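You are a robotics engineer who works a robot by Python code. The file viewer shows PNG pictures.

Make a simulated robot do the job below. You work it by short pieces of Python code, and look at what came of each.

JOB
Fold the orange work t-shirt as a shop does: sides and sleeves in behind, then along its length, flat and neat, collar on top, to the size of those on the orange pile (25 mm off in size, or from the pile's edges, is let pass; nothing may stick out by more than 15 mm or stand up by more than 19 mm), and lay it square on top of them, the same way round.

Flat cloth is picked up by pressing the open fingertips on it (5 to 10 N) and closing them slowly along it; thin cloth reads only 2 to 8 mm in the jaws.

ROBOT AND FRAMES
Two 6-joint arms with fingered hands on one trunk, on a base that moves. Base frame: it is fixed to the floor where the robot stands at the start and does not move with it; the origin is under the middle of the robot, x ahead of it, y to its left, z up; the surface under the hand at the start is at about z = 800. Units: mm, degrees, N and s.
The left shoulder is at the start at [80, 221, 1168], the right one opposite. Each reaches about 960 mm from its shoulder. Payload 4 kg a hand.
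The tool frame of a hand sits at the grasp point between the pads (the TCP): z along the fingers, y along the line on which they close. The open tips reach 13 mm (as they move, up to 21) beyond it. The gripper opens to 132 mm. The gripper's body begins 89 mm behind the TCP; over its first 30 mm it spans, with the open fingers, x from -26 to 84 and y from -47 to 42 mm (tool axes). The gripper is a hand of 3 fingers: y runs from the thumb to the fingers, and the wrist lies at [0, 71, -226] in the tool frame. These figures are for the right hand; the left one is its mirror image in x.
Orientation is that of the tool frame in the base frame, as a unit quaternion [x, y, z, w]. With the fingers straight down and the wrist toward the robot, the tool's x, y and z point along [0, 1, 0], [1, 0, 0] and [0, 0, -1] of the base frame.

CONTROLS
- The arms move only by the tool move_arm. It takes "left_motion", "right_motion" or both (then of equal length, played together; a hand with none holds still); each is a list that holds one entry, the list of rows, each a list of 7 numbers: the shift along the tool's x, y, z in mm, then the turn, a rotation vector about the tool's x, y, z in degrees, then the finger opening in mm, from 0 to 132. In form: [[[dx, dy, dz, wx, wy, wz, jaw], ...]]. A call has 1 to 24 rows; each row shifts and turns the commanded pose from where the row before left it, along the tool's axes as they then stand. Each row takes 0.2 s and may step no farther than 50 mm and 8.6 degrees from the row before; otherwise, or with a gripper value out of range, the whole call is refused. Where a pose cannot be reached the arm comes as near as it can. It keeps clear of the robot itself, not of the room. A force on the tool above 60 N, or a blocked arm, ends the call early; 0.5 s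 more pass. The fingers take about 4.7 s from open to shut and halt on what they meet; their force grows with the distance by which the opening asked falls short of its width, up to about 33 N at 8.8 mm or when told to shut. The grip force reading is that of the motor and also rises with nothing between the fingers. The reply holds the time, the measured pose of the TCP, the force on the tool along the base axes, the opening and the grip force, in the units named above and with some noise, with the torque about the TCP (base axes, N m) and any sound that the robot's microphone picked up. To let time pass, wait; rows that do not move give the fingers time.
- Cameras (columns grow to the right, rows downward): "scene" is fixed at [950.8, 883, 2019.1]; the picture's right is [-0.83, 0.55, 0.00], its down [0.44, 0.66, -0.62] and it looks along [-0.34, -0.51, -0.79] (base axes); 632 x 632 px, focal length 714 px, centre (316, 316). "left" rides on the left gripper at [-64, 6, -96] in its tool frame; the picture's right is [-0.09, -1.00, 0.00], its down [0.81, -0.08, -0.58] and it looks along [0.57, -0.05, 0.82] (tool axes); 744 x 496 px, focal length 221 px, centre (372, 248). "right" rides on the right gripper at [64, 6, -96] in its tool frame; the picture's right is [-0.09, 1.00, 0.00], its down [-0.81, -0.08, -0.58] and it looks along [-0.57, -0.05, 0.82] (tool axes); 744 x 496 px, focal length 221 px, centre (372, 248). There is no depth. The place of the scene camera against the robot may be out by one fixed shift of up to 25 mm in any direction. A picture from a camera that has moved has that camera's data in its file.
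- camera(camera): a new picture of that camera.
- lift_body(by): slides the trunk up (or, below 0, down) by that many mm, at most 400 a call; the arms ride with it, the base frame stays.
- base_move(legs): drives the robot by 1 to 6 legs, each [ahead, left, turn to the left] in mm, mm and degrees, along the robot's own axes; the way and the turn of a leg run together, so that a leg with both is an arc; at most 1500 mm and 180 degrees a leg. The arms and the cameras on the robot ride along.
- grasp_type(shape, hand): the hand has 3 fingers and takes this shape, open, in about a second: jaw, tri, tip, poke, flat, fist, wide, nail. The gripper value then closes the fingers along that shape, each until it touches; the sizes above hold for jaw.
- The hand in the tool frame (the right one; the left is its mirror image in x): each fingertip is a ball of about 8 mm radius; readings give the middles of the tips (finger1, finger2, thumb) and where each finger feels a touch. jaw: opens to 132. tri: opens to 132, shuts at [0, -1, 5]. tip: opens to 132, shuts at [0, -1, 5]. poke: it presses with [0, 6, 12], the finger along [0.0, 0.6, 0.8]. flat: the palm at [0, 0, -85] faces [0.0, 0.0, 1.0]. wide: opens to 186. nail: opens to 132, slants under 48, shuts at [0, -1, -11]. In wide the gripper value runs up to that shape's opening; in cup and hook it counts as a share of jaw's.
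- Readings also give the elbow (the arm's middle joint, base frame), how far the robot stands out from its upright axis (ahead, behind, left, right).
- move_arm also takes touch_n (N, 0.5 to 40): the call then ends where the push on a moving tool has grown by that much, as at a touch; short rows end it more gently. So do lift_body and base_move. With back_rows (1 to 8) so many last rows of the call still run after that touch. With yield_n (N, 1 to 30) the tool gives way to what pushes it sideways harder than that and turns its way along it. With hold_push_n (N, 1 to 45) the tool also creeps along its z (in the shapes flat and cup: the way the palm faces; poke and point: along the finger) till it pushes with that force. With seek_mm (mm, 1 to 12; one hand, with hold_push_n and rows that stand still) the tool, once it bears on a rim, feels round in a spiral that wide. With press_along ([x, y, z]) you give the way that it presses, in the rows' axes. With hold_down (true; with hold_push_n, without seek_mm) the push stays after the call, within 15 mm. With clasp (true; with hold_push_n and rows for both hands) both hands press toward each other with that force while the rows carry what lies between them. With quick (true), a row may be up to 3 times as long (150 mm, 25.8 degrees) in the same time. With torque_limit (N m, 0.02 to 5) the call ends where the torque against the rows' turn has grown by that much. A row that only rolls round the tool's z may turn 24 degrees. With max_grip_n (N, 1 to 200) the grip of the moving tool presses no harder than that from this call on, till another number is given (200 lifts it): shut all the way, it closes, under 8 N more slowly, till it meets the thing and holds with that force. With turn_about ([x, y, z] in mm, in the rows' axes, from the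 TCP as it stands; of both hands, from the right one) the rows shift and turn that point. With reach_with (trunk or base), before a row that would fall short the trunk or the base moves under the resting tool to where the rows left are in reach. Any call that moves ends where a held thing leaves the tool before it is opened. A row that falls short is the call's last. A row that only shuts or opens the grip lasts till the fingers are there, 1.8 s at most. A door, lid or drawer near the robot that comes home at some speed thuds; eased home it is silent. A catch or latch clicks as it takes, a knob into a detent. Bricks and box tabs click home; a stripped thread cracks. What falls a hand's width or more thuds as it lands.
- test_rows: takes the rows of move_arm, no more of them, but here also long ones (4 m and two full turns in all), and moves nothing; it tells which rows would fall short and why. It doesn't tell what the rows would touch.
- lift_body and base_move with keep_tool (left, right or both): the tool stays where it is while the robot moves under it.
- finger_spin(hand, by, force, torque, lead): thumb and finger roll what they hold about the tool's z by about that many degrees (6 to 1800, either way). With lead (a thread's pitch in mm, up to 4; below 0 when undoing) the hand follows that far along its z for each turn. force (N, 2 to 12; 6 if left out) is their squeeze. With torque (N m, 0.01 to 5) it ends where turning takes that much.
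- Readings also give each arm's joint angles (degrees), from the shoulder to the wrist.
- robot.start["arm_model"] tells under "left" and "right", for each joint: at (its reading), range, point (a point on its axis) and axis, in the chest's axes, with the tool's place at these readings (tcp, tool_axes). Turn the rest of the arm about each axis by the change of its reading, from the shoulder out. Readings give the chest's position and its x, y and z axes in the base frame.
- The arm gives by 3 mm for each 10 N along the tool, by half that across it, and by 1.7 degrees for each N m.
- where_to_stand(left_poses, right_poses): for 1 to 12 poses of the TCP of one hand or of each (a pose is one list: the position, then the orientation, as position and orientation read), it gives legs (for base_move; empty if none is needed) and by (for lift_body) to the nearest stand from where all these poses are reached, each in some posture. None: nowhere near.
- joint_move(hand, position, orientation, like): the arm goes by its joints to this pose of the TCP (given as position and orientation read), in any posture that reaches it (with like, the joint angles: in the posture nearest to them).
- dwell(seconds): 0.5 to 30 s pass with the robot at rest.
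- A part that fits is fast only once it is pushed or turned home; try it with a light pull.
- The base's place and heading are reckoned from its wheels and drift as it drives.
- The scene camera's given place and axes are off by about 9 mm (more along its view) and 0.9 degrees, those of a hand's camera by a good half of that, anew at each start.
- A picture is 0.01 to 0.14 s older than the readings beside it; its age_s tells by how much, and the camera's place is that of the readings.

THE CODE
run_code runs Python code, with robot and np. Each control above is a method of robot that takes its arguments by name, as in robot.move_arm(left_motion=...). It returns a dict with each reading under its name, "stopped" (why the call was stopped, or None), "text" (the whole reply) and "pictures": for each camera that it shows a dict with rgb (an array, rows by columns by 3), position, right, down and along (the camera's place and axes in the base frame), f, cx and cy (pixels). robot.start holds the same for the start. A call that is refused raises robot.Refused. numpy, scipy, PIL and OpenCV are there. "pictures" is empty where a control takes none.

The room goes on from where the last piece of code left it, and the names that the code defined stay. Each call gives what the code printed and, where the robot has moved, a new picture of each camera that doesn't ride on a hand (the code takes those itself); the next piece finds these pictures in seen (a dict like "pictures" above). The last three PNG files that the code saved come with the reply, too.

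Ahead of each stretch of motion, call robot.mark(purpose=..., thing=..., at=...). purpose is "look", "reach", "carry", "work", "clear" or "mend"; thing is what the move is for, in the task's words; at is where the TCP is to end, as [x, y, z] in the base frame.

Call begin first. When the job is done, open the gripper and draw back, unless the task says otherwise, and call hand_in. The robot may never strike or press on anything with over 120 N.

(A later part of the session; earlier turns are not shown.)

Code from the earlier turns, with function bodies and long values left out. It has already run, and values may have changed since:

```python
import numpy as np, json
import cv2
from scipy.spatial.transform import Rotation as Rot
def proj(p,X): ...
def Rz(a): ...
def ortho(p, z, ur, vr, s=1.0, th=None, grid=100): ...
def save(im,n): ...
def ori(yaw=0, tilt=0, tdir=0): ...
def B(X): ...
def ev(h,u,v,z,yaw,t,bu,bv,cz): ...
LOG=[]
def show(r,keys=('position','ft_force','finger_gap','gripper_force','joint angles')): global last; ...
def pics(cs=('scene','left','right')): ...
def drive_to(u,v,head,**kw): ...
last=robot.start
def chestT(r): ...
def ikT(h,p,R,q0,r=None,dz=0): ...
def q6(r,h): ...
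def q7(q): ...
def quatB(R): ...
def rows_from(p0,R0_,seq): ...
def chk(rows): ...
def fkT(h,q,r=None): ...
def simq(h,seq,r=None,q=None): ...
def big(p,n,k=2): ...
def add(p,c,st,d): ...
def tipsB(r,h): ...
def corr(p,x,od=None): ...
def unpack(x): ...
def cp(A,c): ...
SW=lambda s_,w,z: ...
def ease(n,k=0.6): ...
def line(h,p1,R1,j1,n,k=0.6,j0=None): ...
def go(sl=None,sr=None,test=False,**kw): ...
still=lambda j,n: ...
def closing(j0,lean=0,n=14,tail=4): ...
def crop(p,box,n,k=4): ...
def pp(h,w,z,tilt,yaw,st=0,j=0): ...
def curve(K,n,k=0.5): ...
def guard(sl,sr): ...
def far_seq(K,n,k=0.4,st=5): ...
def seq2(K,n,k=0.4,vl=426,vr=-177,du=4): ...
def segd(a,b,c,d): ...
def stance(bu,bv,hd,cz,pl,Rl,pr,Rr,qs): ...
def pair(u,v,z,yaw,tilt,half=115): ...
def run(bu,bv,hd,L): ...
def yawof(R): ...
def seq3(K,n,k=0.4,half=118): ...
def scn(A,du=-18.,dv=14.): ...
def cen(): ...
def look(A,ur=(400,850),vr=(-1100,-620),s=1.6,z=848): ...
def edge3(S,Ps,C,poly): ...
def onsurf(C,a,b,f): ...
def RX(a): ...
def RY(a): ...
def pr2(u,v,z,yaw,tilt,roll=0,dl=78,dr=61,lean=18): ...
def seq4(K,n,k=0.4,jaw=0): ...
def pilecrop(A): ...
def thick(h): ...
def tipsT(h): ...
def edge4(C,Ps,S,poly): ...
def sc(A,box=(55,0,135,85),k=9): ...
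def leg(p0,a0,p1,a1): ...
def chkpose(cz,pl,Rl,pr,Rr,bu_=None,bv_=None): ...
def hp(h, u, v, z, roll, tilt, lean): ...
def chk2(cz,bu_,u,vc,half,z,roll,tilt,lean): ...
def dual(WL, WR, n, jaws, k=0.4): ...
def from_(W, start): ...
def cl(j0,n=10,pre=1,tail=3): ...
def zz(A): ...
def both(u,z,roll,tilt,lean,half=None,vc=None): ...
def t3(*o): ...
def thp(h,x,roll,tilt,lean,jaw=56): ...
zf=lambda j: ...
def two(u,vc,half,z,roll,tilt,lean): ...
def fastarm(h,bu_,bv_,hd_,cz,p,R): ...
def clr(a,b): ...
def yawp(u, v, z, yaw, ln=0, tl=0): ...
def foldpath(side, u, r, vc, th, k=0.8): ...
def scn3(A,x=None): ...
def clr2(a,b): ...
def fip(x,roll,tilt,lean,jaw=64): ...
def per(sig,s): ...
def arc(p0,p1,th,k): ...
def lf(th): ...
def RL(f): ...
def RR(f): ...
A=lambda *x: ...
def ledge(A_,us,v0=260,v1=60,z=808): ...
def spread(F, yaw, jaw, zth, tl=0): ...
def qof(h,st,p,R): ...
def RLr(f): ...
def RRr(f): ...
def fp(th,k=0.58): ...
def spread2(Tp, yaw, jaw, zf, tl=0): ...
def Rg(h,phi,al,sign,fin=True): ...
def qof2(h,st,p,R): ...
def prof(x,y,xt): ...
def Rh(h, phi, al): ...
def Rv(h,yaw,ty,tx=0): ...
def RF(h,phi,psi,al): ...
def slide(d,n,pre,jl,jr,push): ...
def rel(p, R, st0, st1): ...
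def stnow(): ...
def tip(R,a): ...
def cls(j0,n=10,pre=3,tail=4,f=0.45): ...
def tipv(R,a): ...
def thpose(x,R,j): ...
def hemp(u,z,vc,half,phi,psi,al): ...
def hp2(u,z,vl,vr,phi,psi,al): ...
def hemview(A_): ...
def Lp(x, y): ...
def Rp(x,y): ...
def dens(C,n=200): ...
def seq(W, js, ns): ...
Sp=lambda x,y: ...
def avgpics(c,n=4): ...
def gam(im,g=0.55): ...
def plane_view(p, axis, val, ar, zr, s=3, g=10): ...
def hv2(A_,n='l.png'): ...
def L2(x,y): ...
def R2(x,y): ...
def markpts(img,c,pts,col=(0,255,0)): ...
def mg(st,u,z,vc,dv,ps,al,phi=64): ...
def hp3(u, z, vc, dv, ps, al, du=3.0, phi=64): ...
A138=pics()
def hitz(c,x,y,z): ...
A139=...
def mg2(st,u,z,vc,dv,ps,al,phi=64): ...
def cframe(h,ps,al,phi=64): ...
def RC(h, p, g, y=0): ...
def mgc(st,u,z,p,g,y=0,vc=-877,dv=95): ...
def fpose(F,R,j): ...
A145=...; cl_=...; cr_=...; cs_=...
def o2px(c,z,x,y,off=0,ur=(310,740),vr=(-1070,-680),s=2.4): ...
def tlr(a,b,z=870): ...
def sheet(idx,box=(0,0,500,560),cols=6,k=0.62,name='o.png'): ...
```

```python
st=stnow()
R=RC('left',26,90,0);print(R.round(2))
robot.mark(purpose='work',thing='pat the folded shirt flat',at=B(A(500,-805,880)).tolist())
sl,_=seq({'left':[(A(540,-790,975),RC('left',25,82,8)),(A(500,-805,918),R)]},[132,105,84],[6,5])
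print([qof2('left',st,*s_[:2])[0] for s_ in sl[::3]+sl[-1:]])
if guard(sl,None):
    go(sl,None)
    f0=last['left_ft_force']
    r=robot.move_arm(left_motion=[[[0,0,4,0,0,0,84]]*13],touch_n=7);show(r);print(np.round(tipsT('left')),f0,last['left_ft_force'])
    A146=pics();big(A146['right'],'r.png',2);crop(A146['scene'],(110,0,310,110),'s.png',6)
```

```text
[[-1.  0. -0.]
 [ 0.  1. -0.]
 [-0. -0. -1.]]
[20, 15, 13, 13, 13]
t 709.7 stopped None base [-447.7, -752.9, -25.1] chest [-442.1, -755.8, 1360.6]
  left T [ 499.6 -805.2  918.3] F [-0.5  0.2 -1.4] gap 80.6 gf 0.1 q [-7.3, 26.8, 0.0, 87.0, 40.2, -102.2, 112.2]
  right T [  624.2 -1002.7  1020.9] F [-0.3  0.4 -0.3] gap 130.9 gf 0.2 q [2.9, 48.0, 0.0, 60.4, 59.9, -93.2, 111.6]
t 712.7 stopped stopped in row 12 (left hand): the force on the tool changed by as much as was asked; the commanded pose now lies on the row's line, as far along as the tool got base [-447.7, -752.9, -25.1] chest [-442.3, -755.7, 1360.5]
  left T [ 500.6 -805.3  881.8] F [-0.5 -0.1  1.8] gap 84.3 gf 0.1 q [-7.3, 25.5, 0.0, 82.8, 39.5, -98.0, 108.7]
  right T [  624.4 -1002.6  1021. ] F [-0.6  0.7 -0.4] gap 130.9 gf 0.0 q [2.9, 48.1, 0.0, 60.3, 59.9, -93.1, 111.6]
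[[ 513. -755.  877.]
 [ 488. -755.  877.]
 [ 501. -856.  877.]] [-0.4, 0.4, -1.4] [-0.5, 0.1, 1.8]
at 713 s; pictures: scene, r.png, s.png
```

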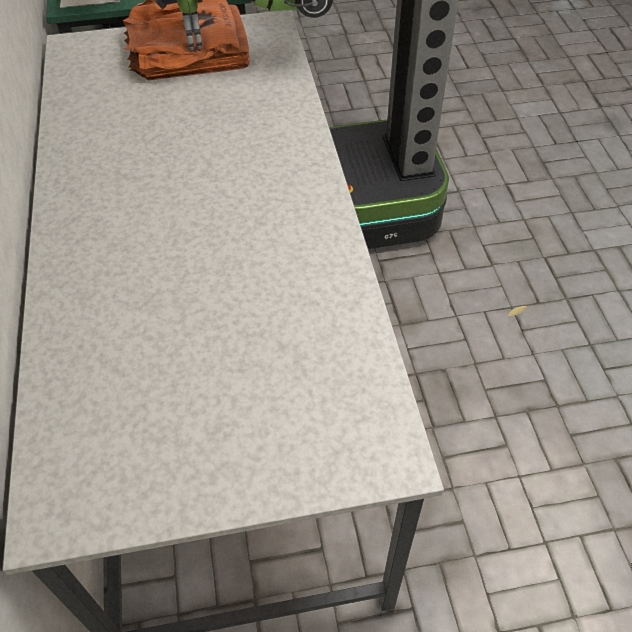

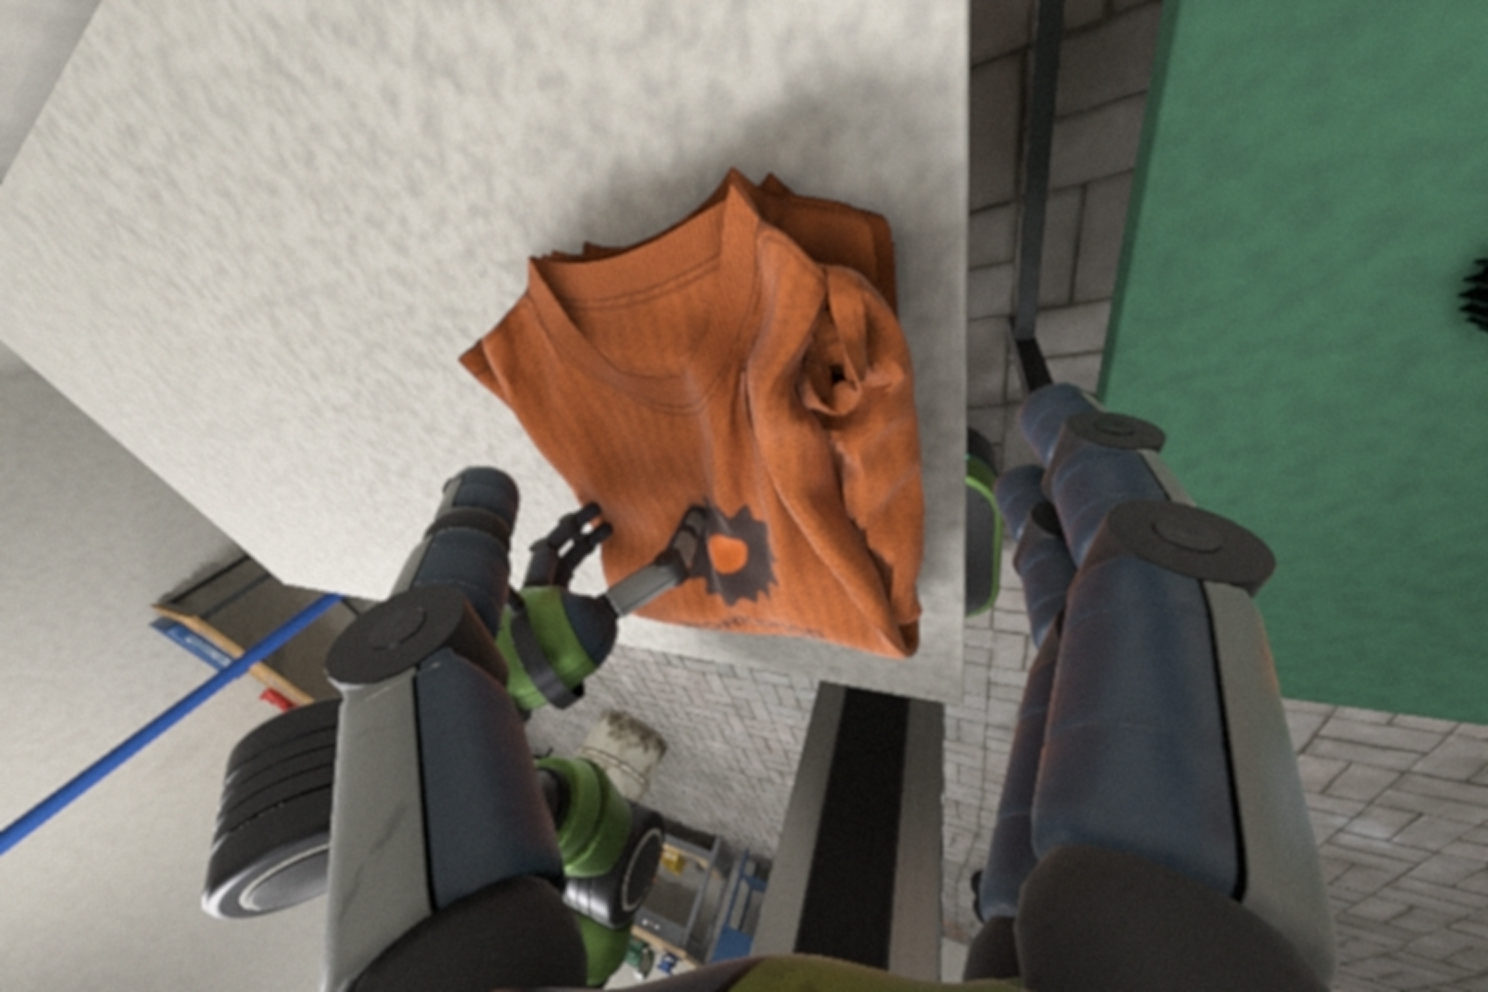

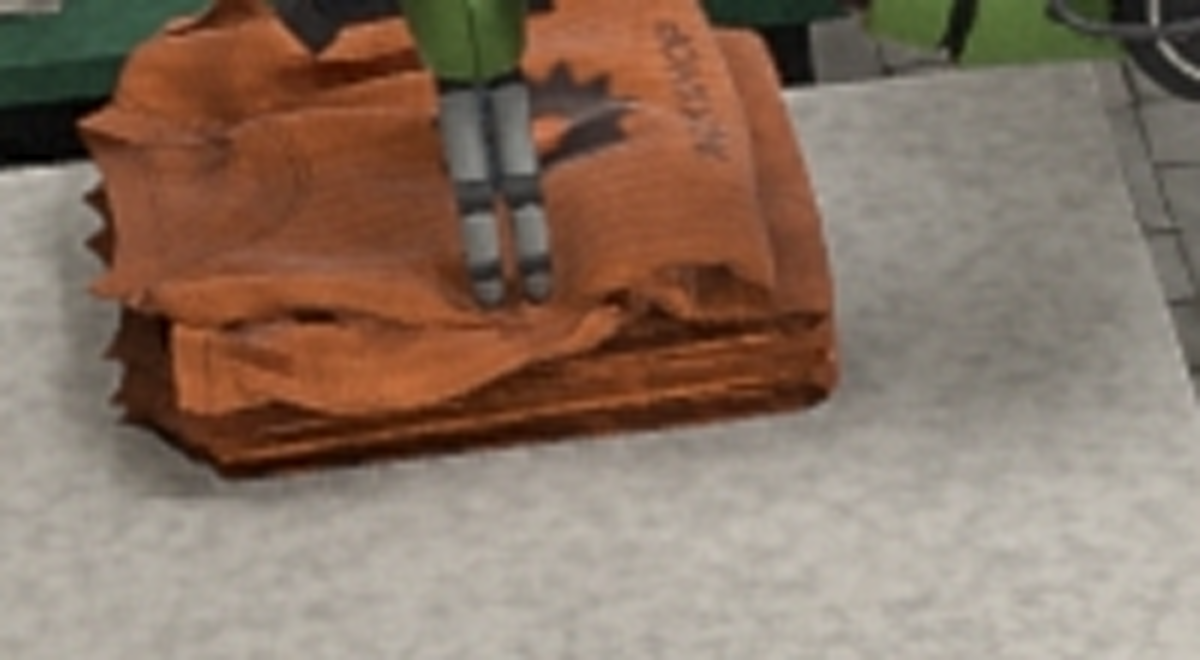

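```python
sl,_=seq({'left':[(A(505,-800,930),R),(A(560,-770,1000),RC('left',24,76,14))]},[84,90,112],[5,5])
if guard(sl,None):
    go(sl,None)
    A147=pics()
    cl_,cr_,cs_=cp(A147,'left'),cp(A147,'right'),scn3(A147)
    save(np.hstack([ortho(cl_,885,(310,740),(-1070,-680),2.4,grid=50),ortho(cr_,885,(310,740),(-1070,-680),2.4,grid=50)]),'o.png')
    save(np.vstack([plane_view(cs_,'v',-735,(320,720),(795,990),s=3.5),plane_view(scn3(A145),'v',-735,(320,720),(795,990),s=3.5)]),'s.png')
```

```text
t 715.2 stopped None base [-447.7, -752.9, -25.1] chest [-441.3, -755.5, 1360.5]
  left T [ 559.4 -769.3  998.1] F [ 0.1  0.3 -1.5] gap 113.1 gf 0.1 q [1.8, 36.3, 0.0, 81.2, 53.7, -101.4, 117.8]
  right T [  624.6 -1002.2  1020.8] F [-0.5  0.7 -0.4] gap 130.9 gf 0.0 q [2.9, 48.0, 0.0, 60.6, 59.9, -93.2, 111.7]
at 715 s; pictures: scene, o.png, s.png
```

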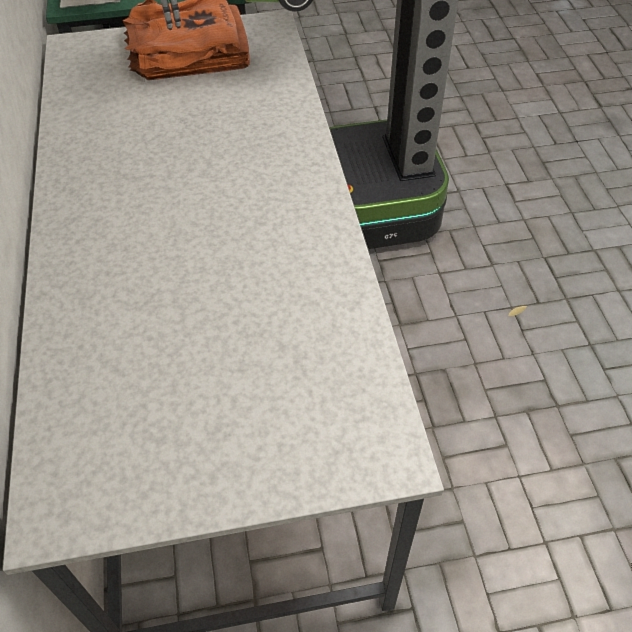

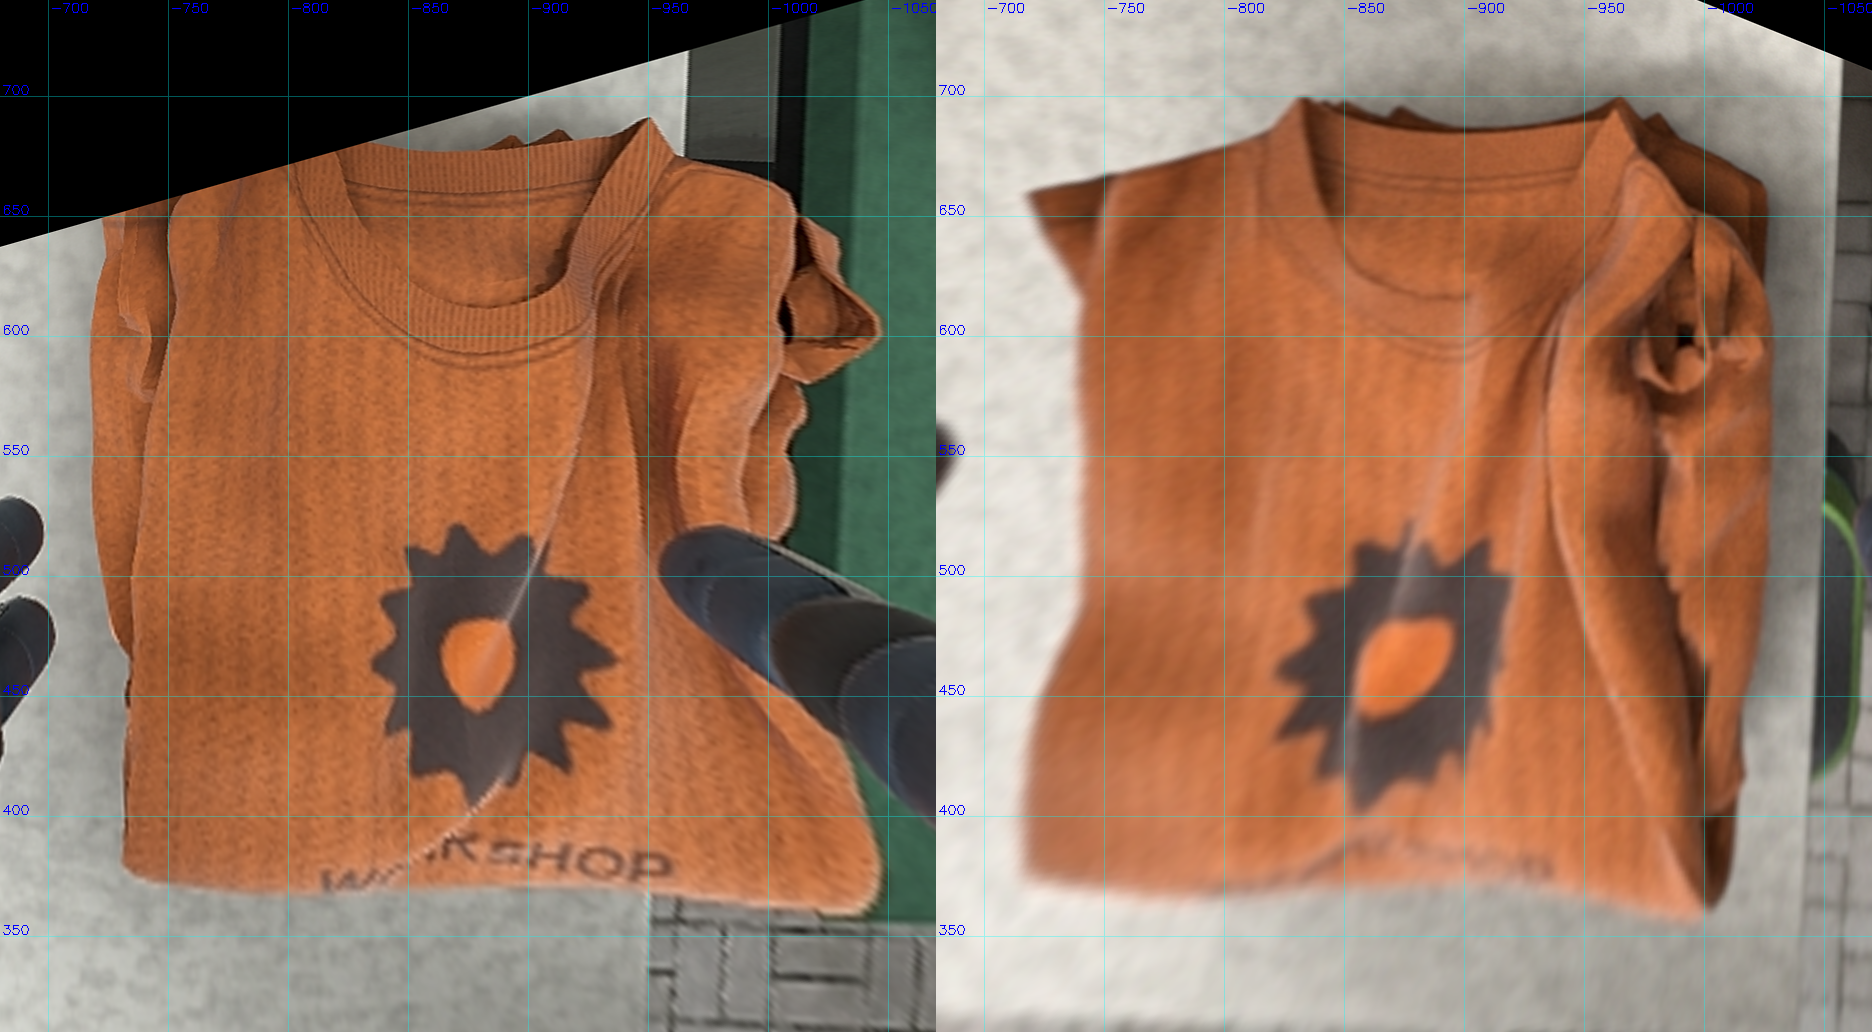

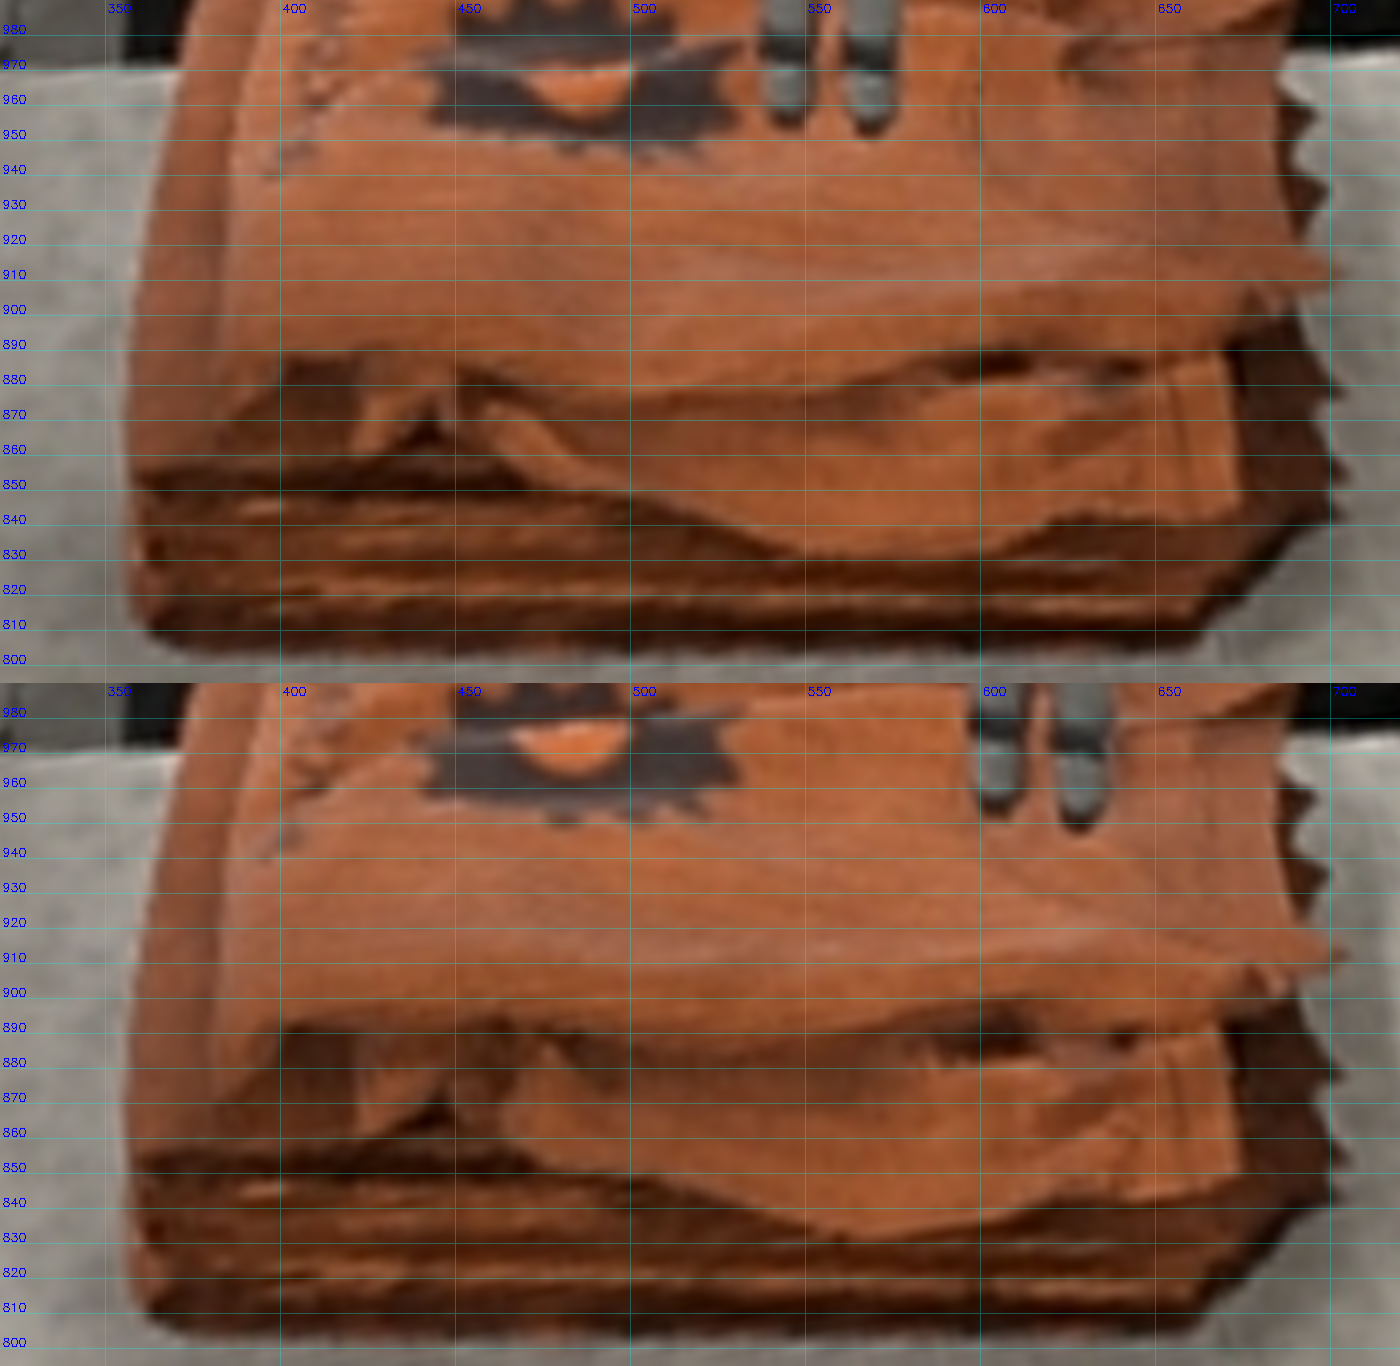

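```python
print('peg top',t3((cp(A138,'left'),639,121),(cp(A139,'left'),597,100)))
print('plate corner',t3((cp(A138,'left'),598,186),(cp(A145,'left'),1005/2,572/2)))
print('plate corner2',t3((cp(A138,'left'),716,131),(cp(A139,'left'),656,129)))
print('black gear',t3((cp(A145,'left'),1076/2,442/2),(cp(A145,'right'),1490/2,292/2)))
st=stnow();print(st)
for phi in(60,75,90):
    print(phi,[(al,[qof2(h,st,A(u,-874+s*185,900),RF(h,phi,0,al))[0] for u in(420,620) for h,s in(('left',1),('right',-1))]) for al in(-25,-40,-55,-70)])
print([ (h,last[h+'_joint angles']) for h in('left','right')])
print(qof2('left',st,A(450,-690,900),RF('left',70,0,-45)))
```

```text
peg top (array([  385.7, -1253.7,  1003.4]), [array([ 1.6, -1.7]), array([-1.6,  1.5])])
plate corner (array([  440.2, -1205.7,   911.1]), [array([4.5, 9.4]), array([8.8, 3.9])])
plate corner2 (array([  348.8, -1458.2,   843.1]), [array([ 0.6, -0.6]), array([-0.6,  0.4])])
black gear (array([  583.3, -1218.4,   855.6]), [array([-0.5,  1.9]), array([ 0.5, -6.1])])
(-117.92855625108334, -867.9784303889902, -2.1000000000000014, 1360.5)
60 [(-25, [14, 14, 28, 30]), (-40, [4, 4, 19, 22]), (-55, [-21, -19, 13, 16]), (-70, [-55, -52, 9, 13])]
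75 [(-25, [8, 9, 28, 32]), (-40, [3, 3, 22, 26]), (-55, [-13, -10, 17, 21]), (-70, [-34, -30, 14, 18])]
90 [(-25, [5, 5, 1, -11]), (-40, [2, 3, 28, 7]), (-55, [-4, 0, 23, 28]), (-70, [-11, -6, 20, 24])]
[('left', [1.8, 36.3, 0.0, 81.2, 53.7, -101.4, 117.8]), ('right', [2.9, 48.0, 0.0, 60.6, 59.9, -93.2, 111.7])]
(2, [10.0, 13.0, 101.0, 5.0, -113.0, -76.0])
at 715 s; pictures: none, as the robot has not moved
```

```python
c=cp(A138,'left');print('peg base',hitz(c,650,160,838),'plate',[hitz(c,*p,833) for p in((598,186),(612,157),(716,131),(706,172))])
Pb=hitz(c,650,160,838);print([ (z,proj(c,B(A(Pb[0],Pb[1],z))[None])[0].round()) for z in(880,900,920,940)])
for bu,cz in((-118,1360),(-118,1480),(-118,1560),(-200,1400),(-200,1480),(-260,1400)):
    st_=(bu,st[1],st[2],cz)
    print(st_,[(phi,ps,[qof2(h,st_,*thpose((ut,-874+s*108,860),RF(h,phi,ps,-30),42))[0] for h,s in(('left',1),('right',-1))]) for phi in(65,85) for ps,ut in((-25,440),(22,385))],'far',[qof2(h,st_,*thpose((600,-874+s*140,850),RF(h,70,0,-30),42))[0] for h,s in(('left',1),('right',-1))])
```

```text
peg base [  425. -1418.   838.] plate [array([  498., -1366.,   833.]), array([  497., -1490.,   833.]), array([  351., -1476.,   833.]), array([  354., -1338.,   833.])]
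[(880, array([645., 143.])), (900, array([642., 135.])), (920, array([639., 127.])), (940, array([637., 118.]))]
(-118, -867.9784303889902, -2.1000000000000014, 1360) [(65, -25, [38, 40]), (65, 22, [-25, -24]), (85, -25, [34, 34]), (85, 22, [-35, -31])] far [27, 29]
(-118, -867.9784303889902, -2.1000000000000014, 1480) [(65, -25, [59, 62]), (65, 22, [13, 13]), (85, -25, [53, 53]), (85, 22, [12, 13])] far [6, -5]
(-118, -867.9784303889902, -2.1000000000000014, 1560) [(65, -25, [65, 63]), (65, 22, [27, 28]), (85, -25, [62, 60]), (85, 22, [29, 28])] far [-37, -47]
(-200, -867.9784303889902, -2.1000000000000014, 1400) [(65, -25, [52, 52]), (65, 22, [5, 6]), (85, -25, [43, 44]), (85, 22, [6, 8])] far [-16, -28]
(-200, -867.9784303889902, -2.1000000000000014, 1480) [(65, -25, [65, 65]), (65, 22, [19, 20]), (85, -25, [56, 57]), (85, 22, [24, 9])] far [-51, -62]
(-260, -867.9784303889902, -2.1000000000000014, 1400) [(65, -25, [55, 56]), (65, 22, [11, 14]), (85, -25, [48, 49]), (85, 22, [20, 3])] far [-61, -73]
at 715 s; pictures: none, as the robot has not moved
```

```python
robot.mark(purpose='mend',thing='folded shirt: reach the sides of the fold end',at=B(A(430,-690,895)).tolist())
show(robot.lift_body(by=110));st=stnow()
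mid={h:(A(540,-874+s*185,1030),Rz(np.radians(0))@ori(0,15,0)) for h,s in(('left',1),('right',-1))}
print(mid['left'][1].round(2))
fin={h:thpose((440,-874+s*205,868),RF(h,70,-18,-32),56) for h,s in(('left',1),('right',-1))}
pre={h:(fin[h][0]+A(20,s*5,45),RF(h,60,-18,-45)) for h,s in(('left',1),('right',-1))}
SL,SR=dual([mid['left'],pre['left'],fin['left']],[mid['right'],pre['right'],fin['right']],36,[120,90,62,56],k=0.2)
print([qof2('left',st,*s_[:2]) for s_ in SL[::6]+SL[-1:]]);print([qof2('right',st,*s_[:2])[0] for s_ in SR[::6]+SR[-1:]])
print(max(np.degrees(Rot.from_matrix(a[1].T@b[1]).magnitude()) for S_ in(SL,SR) for a,b in zip(S_[:-1],S_[1:])))
print(min(min((p+R@A(0,y,4.5))[2] for y in(j/2+8,-j/2-8)) for p,R,j in SR[:28]))
```

```text
t 717.2 stopped None base [-447.7, -752.9, -25.1] chest [-441.1, -755.9, 1470.1]
  left T [ 560.  -769.1 1107.7] F [ 0.3  0.3 -1.6] gap 113.1 gf 0.0 q [1.8, 36.3, 0.0, 81.2, 53.7, -101.4, 117.7]
  right T [  625.1 -1002.1  1129.6] F [-0.2  0.8 -0.8] gap 130.9 gf 0.1 q [2.9, 48.0, 0.0, 60.4, 59.9, -93.1, 111.6]
[[ 0.   1.   0.3]
 [ 1.   0.   0. ]
 [ 0.   0.3 -1. ]]
[(12, [2.0, 38.0, 77.0, 54.0, -103.0, 113.0]), (-19, [2.0, 42.0, 68.0, 49.0, -115.0, 85.0]), (-65, [1.0, 65.0, 18.0, 25.0, -115.0, 38.0]), (-79, [-1.0, 61.0, 21.0, 3.0, -115.0, 6.0]), (-9, [2.0, 17.0, 96.0, -4.0, -115.0, -29.0]), (25, [10.0, 2.0, 104.0, 4.0, -90.0, -61.0]), (42, [19.0, -0.0, 90.0, 24.0, -73.0, -94.0])]
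[20, 4, -32, -65, -6, 26, 43]
6.09617750706543
947.5205156451426
at 717 s; pictures: scene
```

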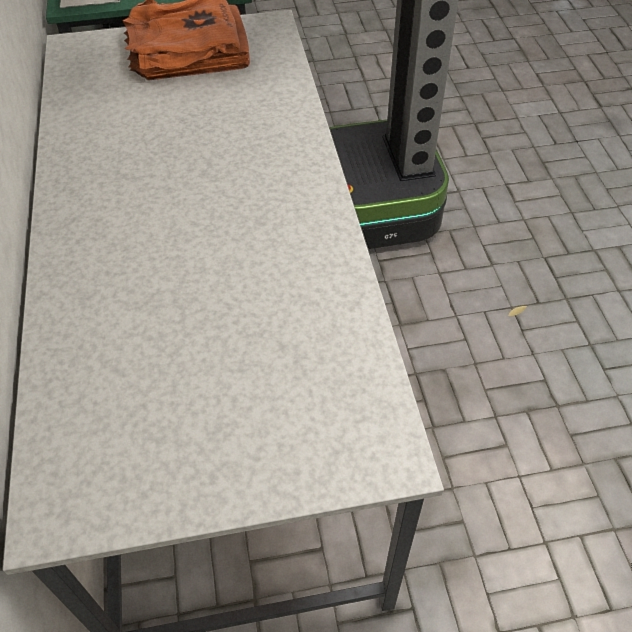

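```python
mid={h:(A(560,-874+s*185,1020),ori(0,48,0)) for h,s in(('left',1),('right',-1))}
SL,SR=dual([mid['left'],pre['left'],fin['left']],[mid['right'],pre['right'],fin['right']],32,[120,90,62,56],k=0.2)
ml=[qof2('left',st,*s_[:2])[0] for s_ in SL[::2]];mr=[qof2('right',st,*s_[:2])[0] for s_ in SR[::2]];print(ml,mr)
print(max(np.degrees(Rot.from_matrix(a[1].T@b[1]).magnitude()) for S_ in(SL,SR) for a,b in zip(S_[:-1],S_[1:])))
if min(ml+mr)>3 and guard(SL[:17],SR[:17]):
    go(SL[:17],SR[:17])
    if guard(SL[17:],SR[17:]):
        go(SL[17:],SR[17:])
        A148=pics()
        def hv3(A_,n='l.png',y0=130,y1=560,k=2):
            a=np.rot90(A_['left']['rgb'],-1)[y0:y1];b=np.rot90(A_['right']['rgb'],1)[y0:y1]
            save(cv2.resize(np.hstack([a,b]),None,fx=k,fy=k,interpolation=cv2.INTER_CUBIC),n)
        hv3(A148)
        cl_,cr_=cp(A148,'left'),cp(A148,'right')
        save(np.vstack([plane_view(cl_,'v',-735,(320,720),(795,940),s=3.5),plane_view(cr_,'v',-1012,(320,720),(795,940),s=3.5)]),'s.png')
```

```text
[12, 8, 4, 0, -13, -19, -16, -6, 3, 10, 14, 19, 24, 28, 33, 40] [21, 16, 12, 8, 4, 1, 0, 1, 5, 11, 15, 19, 24, 28, 33, 40]
6.772340572337046
at 717 s; pictures: none, as the robot has not moved
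```

```python
def okpath(SL,SR,step=2,lim=3):
    ml=[qof2('left',st,*s_[:2])[0] for s_ in SL[::step]+SL[-1:]] if SL else [];mr=[qof2('right',st,*s_[:2])[0] for s_ in SR[::step]+SR[-1:]] if SR else []
    print(ml,mr);return min(ml+mr)>lim
m0={h:(A(600,-874+s*150,1040),Rot.from_euler('y',-32,degrees=True).as_matrix()@RC(h,24,80,35)) for h,s in(('left',1),('right',-1))}
mid={h:(A(570,-874+s*185,1000),ori(0,52,0)) for h,s in(('left',1),('right',-1))}
SL,SR=dual([m0['left'],mid['left'],pre['left'],fin['left']],[m0['right'],mid['right'],pre['right'],fin['right']],32,[120,105,85,62,56],k=0.2)
print(max(np.degrees(Rot.from_matrix(a[1].T@b[1]).magnitude()) for S_ in(SL,SR) for a,b in zip(S_[:-1],S_[1:])))
def hv3(A_,n='l.png',y0=130,y1=560,k=2):
    a=np.rot90(A_['left']['rgb'],-1)[y0:y1];b=np.rot90(A_['right']['rgb'],1)[y0:y1]
    save(cv2.resize(np.hstack([a,b]),None,fx=k,fy=k,interpolation=cv2.INTER_CUBIC),n)
if okpath(SL,SR) and guard(SL[:17],SR[:17]):
    go(SL[:17],SR[:17])
    if guard(SL[17:],SR[17:]):
        go(SL[17:],SR[17:])
        A148=pics();hv3(A148)
        cl_,cr_=cp(A148,'left'),cp(A148,'right')
        save(np.vstack([plane_view(cl_,'v',-735,(320,720),(795,940),s=3.5),plane_view(cr_,'v',-1012,(320,720),(795,940),s=3.5)]),'s.png')
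```

```text
8.198435833377273
[20, 32, 48, 49, 40, 33, 26, 21, 17, 16, 18, 21, 25, 28, 32, 39, 42] [27, 36, 49, 49, 41, 33, 26, 21, 18, 17, 19, 22, 25, 28, 32, 39, 43]
t 721.1 stopped None base [-447.7, -752.9, -25.1] chest [-442.7, -755.0, 1470.1]
  left T [ 582.8 -695.7 1012.7] F [ 0.3 -0.9 -3. ] gap 89.3 gf 0.0 q [0.4, 18.4, 0.0, 92.8, 19.4, -98.7, 32.6]
  right T [  579.8 -1051.6  1013.6] F [ 1.6 -0.2  0.2] gap 91.2 gf 0.1 q [-2.9, 20.1, 0.0, 90.4, 19.2, -98.0, 31.6]
t 724.7 stopped None base [-447.7, -752.9, -25.1] chest [-443.9, -754.5, 1470.1]
  left T [ 435.2 -684.5  900.3] F [-0.8  1.9  0.2] gap 56.2 gf 0.1 q [19.3, -0.9, 0.0, 90.5, 24.9, -72.6, -94.3]
  right T [  434.9 -1063.7   900.9] F [-0.4  0.2  0.8] gap 55.8 gf 0.1 q [15.6, 1.5, 0.0, 88.1, 24.7, -72.7, -94.2]
at 725 s; pictures: scene, l.png, s.png
```

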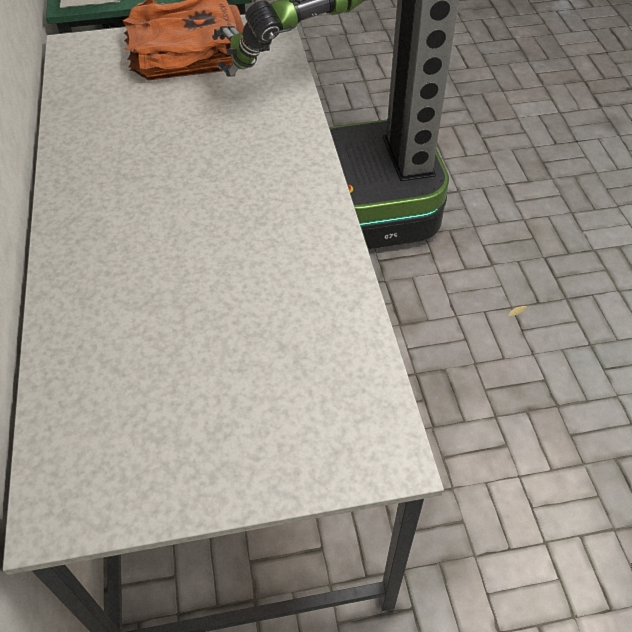

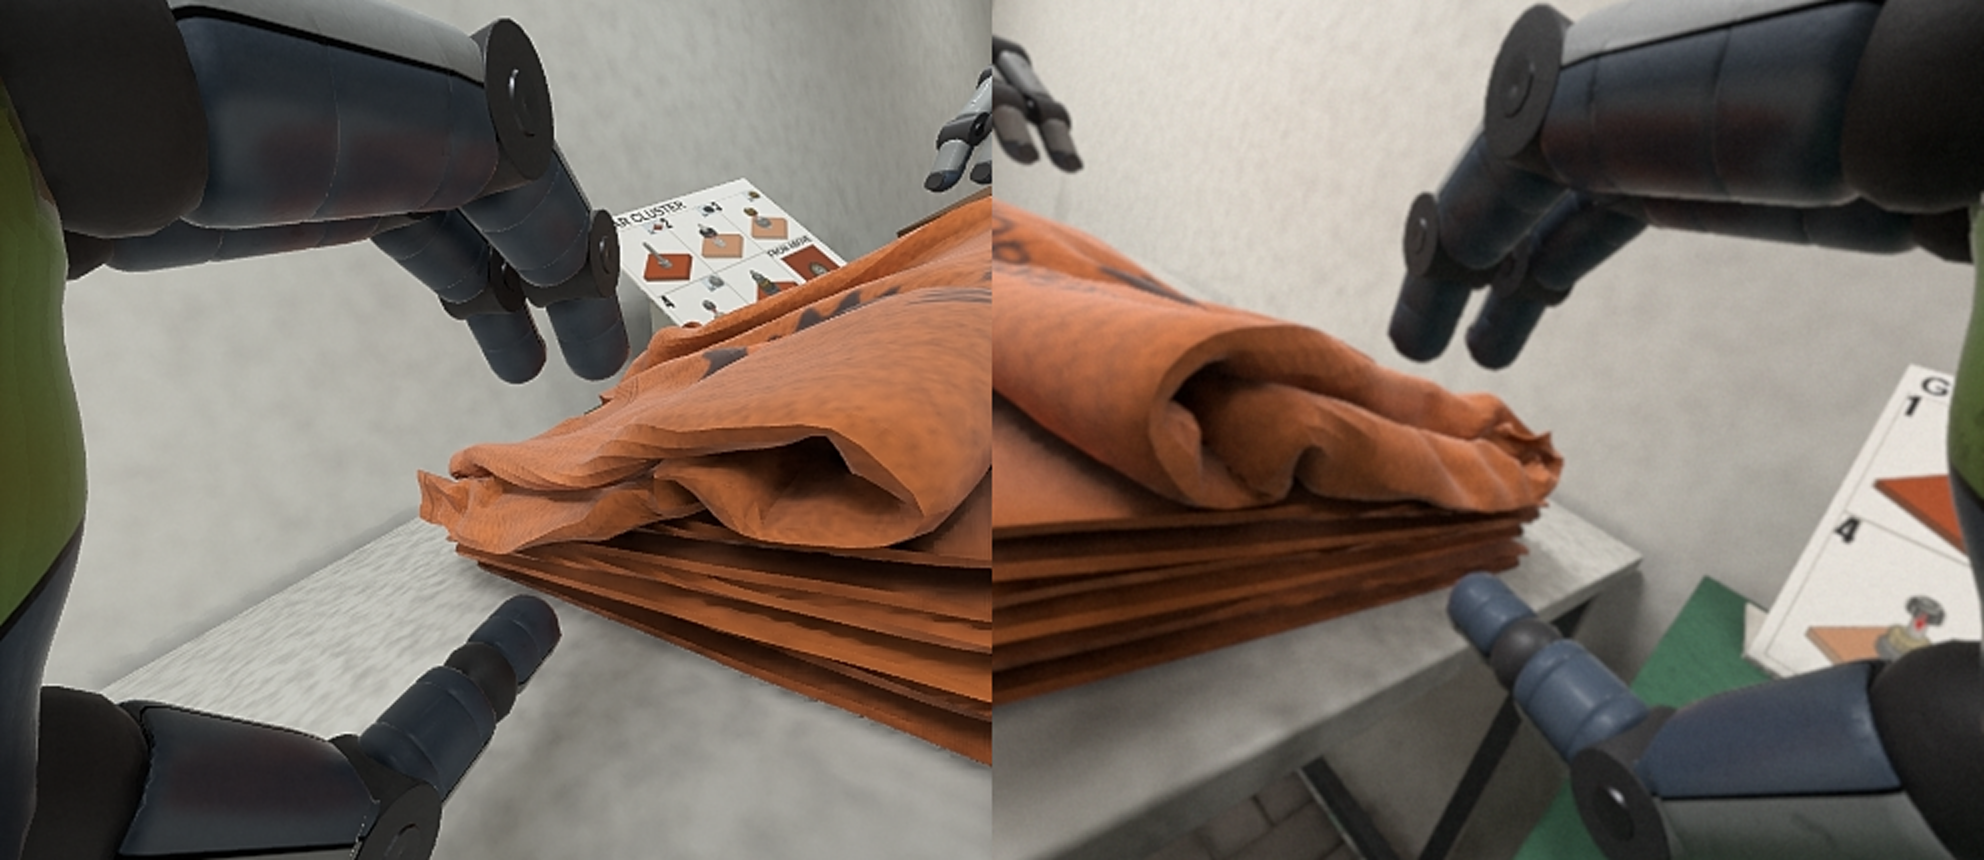

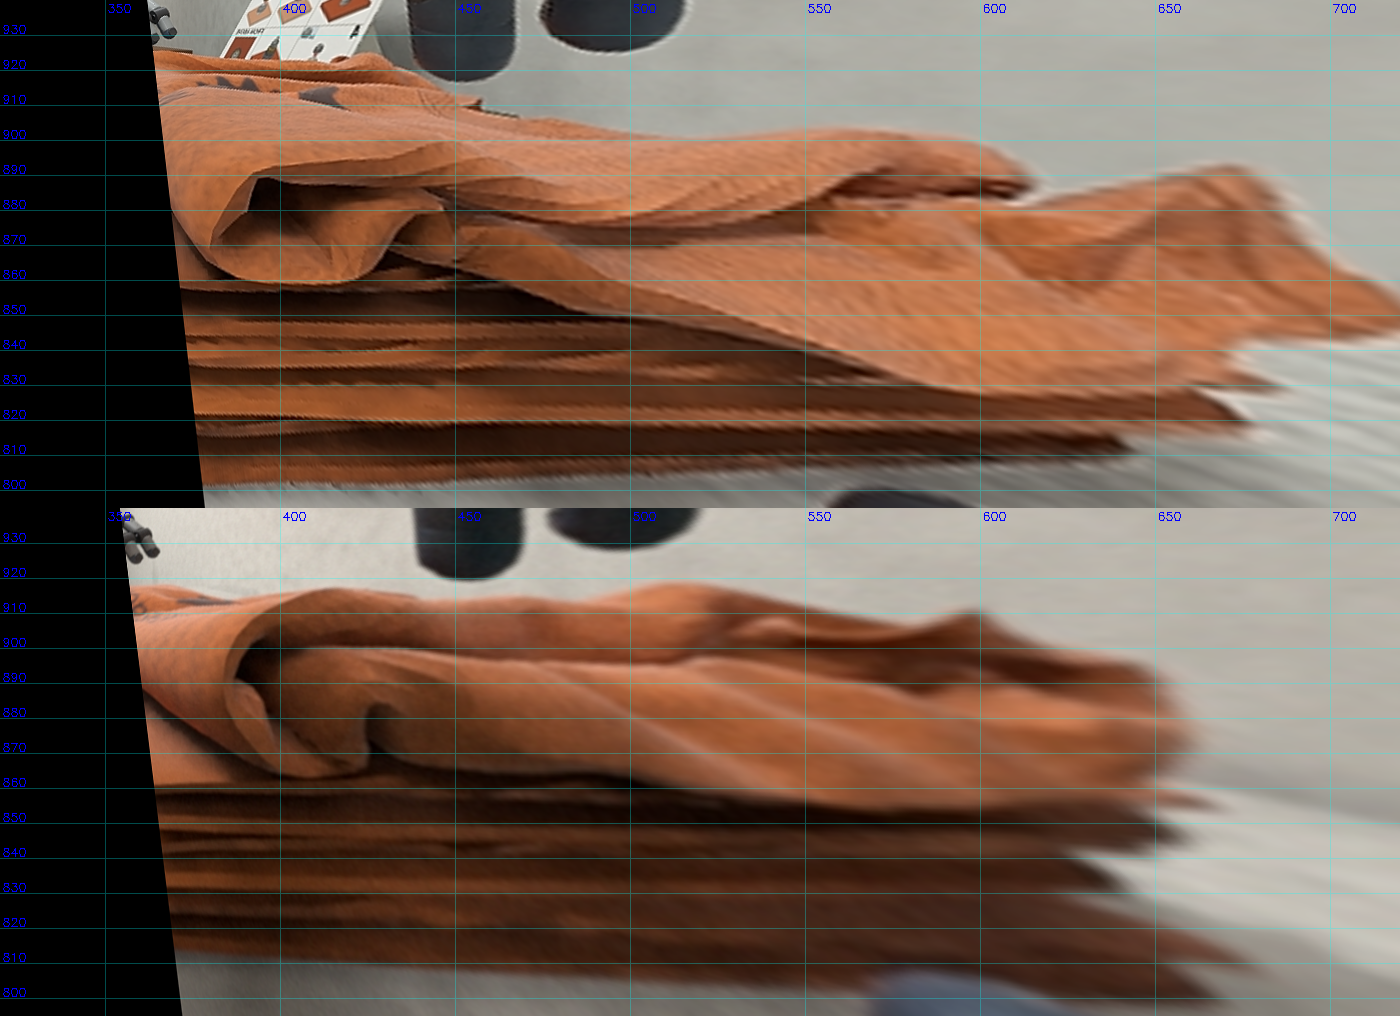

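```python
def tf(h,Th,du,dz,al=-34,phi=84):
    # pose from the thumb's place and the fingers' offset (du toward the wall, dz up)
    from scipy.optimize import brentq
    f=lambda ps:(lambda y:y[0]*dz-y[2]*du)(RF(h,phi,ps,al)[:,1])
    ps=brentq(f,-80,80);R=RF(h,phi,ps,al);sep=dz/R[2,1];j=sep-17
    return thpose(Th,R,j),j,ps
W={};JS={}
for h,s,ur,ve in(('left',1,440,-733),('right',-1,433,-1015)):
    W[h]=[];JS[h]=[56]
    for Th,du,dz in(((ur,ve+s*22,868.5),-34,56),((ur,ve-s*10,868),-38,54),((ur,ve-s*33,868),-40,52)):
        P,j,ps=tf(h,Th,du,dz);W[h].append(P);JS[h].append(j);print(h,round(j),round(ps),(P[0]+P[1]@A(0,71,-226)).round(),(P[0]+P[1]@A(-64 if h=='left' else 64,6,-96)).round())
sl,sr=seq(W,JS,[5,5,4])
robot.mark(purpose='mend',thing='folded shirt: thumbs under the ruck in the hem half',at=B(sl[-1][0]).tolist())
if okpath(sl,sr) and guard(sl,sr):
    go(sl,sr,touch_n=5)
    A149=pics();hv3(A149);crop(A149['scene'],(110,0,310,110),'s.png',6)
    for h in('left','right'): print(np.round(tipsT(h)))
```

```text
left 62 -35 [ 302. -583. 1040.] [ 329. -660.  905.]
left 62 -39 [ 290. -615. 1030.] [ 327. -693.  897.]
left 62 -42 [ 284. -638. 1024.] [ 326. -715.  892.]
right 62 -35 [  295. -1165.  1040.] [  322. -1088.   905.]
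right 62 -39 [  283. -1133.  1030.] [  320. -1055.   897.]
right 62 -42 [  277. -1110.  1024.] [  319. -1033.   892.]
[46, 52, 54, 54, 54, 54, 54, 54] [46, 52, 56, 55, 55, 55, 55, 55]
t 728.6 stopped stopped in row 11 (right hand): the force on the tool changed by as much as was asked; the commanded pose now lies on the row's line, as far along as the tool got base [-447.7, -752.9, -25.1] chest [-443.8, -754.2, 1470.0]
  left T [ 420.9 -752.6  897.3] F [-0.7  1.1 -0.4] gap 61.0 gf 0.1 q [9.5, -8.1, 0.0, 94.5, 26.6, -51.2, -107.5]
  right T [ 413.4 -995.4  896.5] F [-1.4  0.6  0.9] gap 61.8 gf 0.1 q [6.7, -6.9, 0.0, 93.2, 27.3, -51.4, -108.9]
[[ 395. -779.  914.]
 [ 415. -776.  929.]
 [ 441. -734.  869.]]
[[  388.  -969.   913.]
 [  406.  -971.   928.]
 [  434. -1013.   868.]]
at 729 s; pictures: scene, l.png, s.png
```

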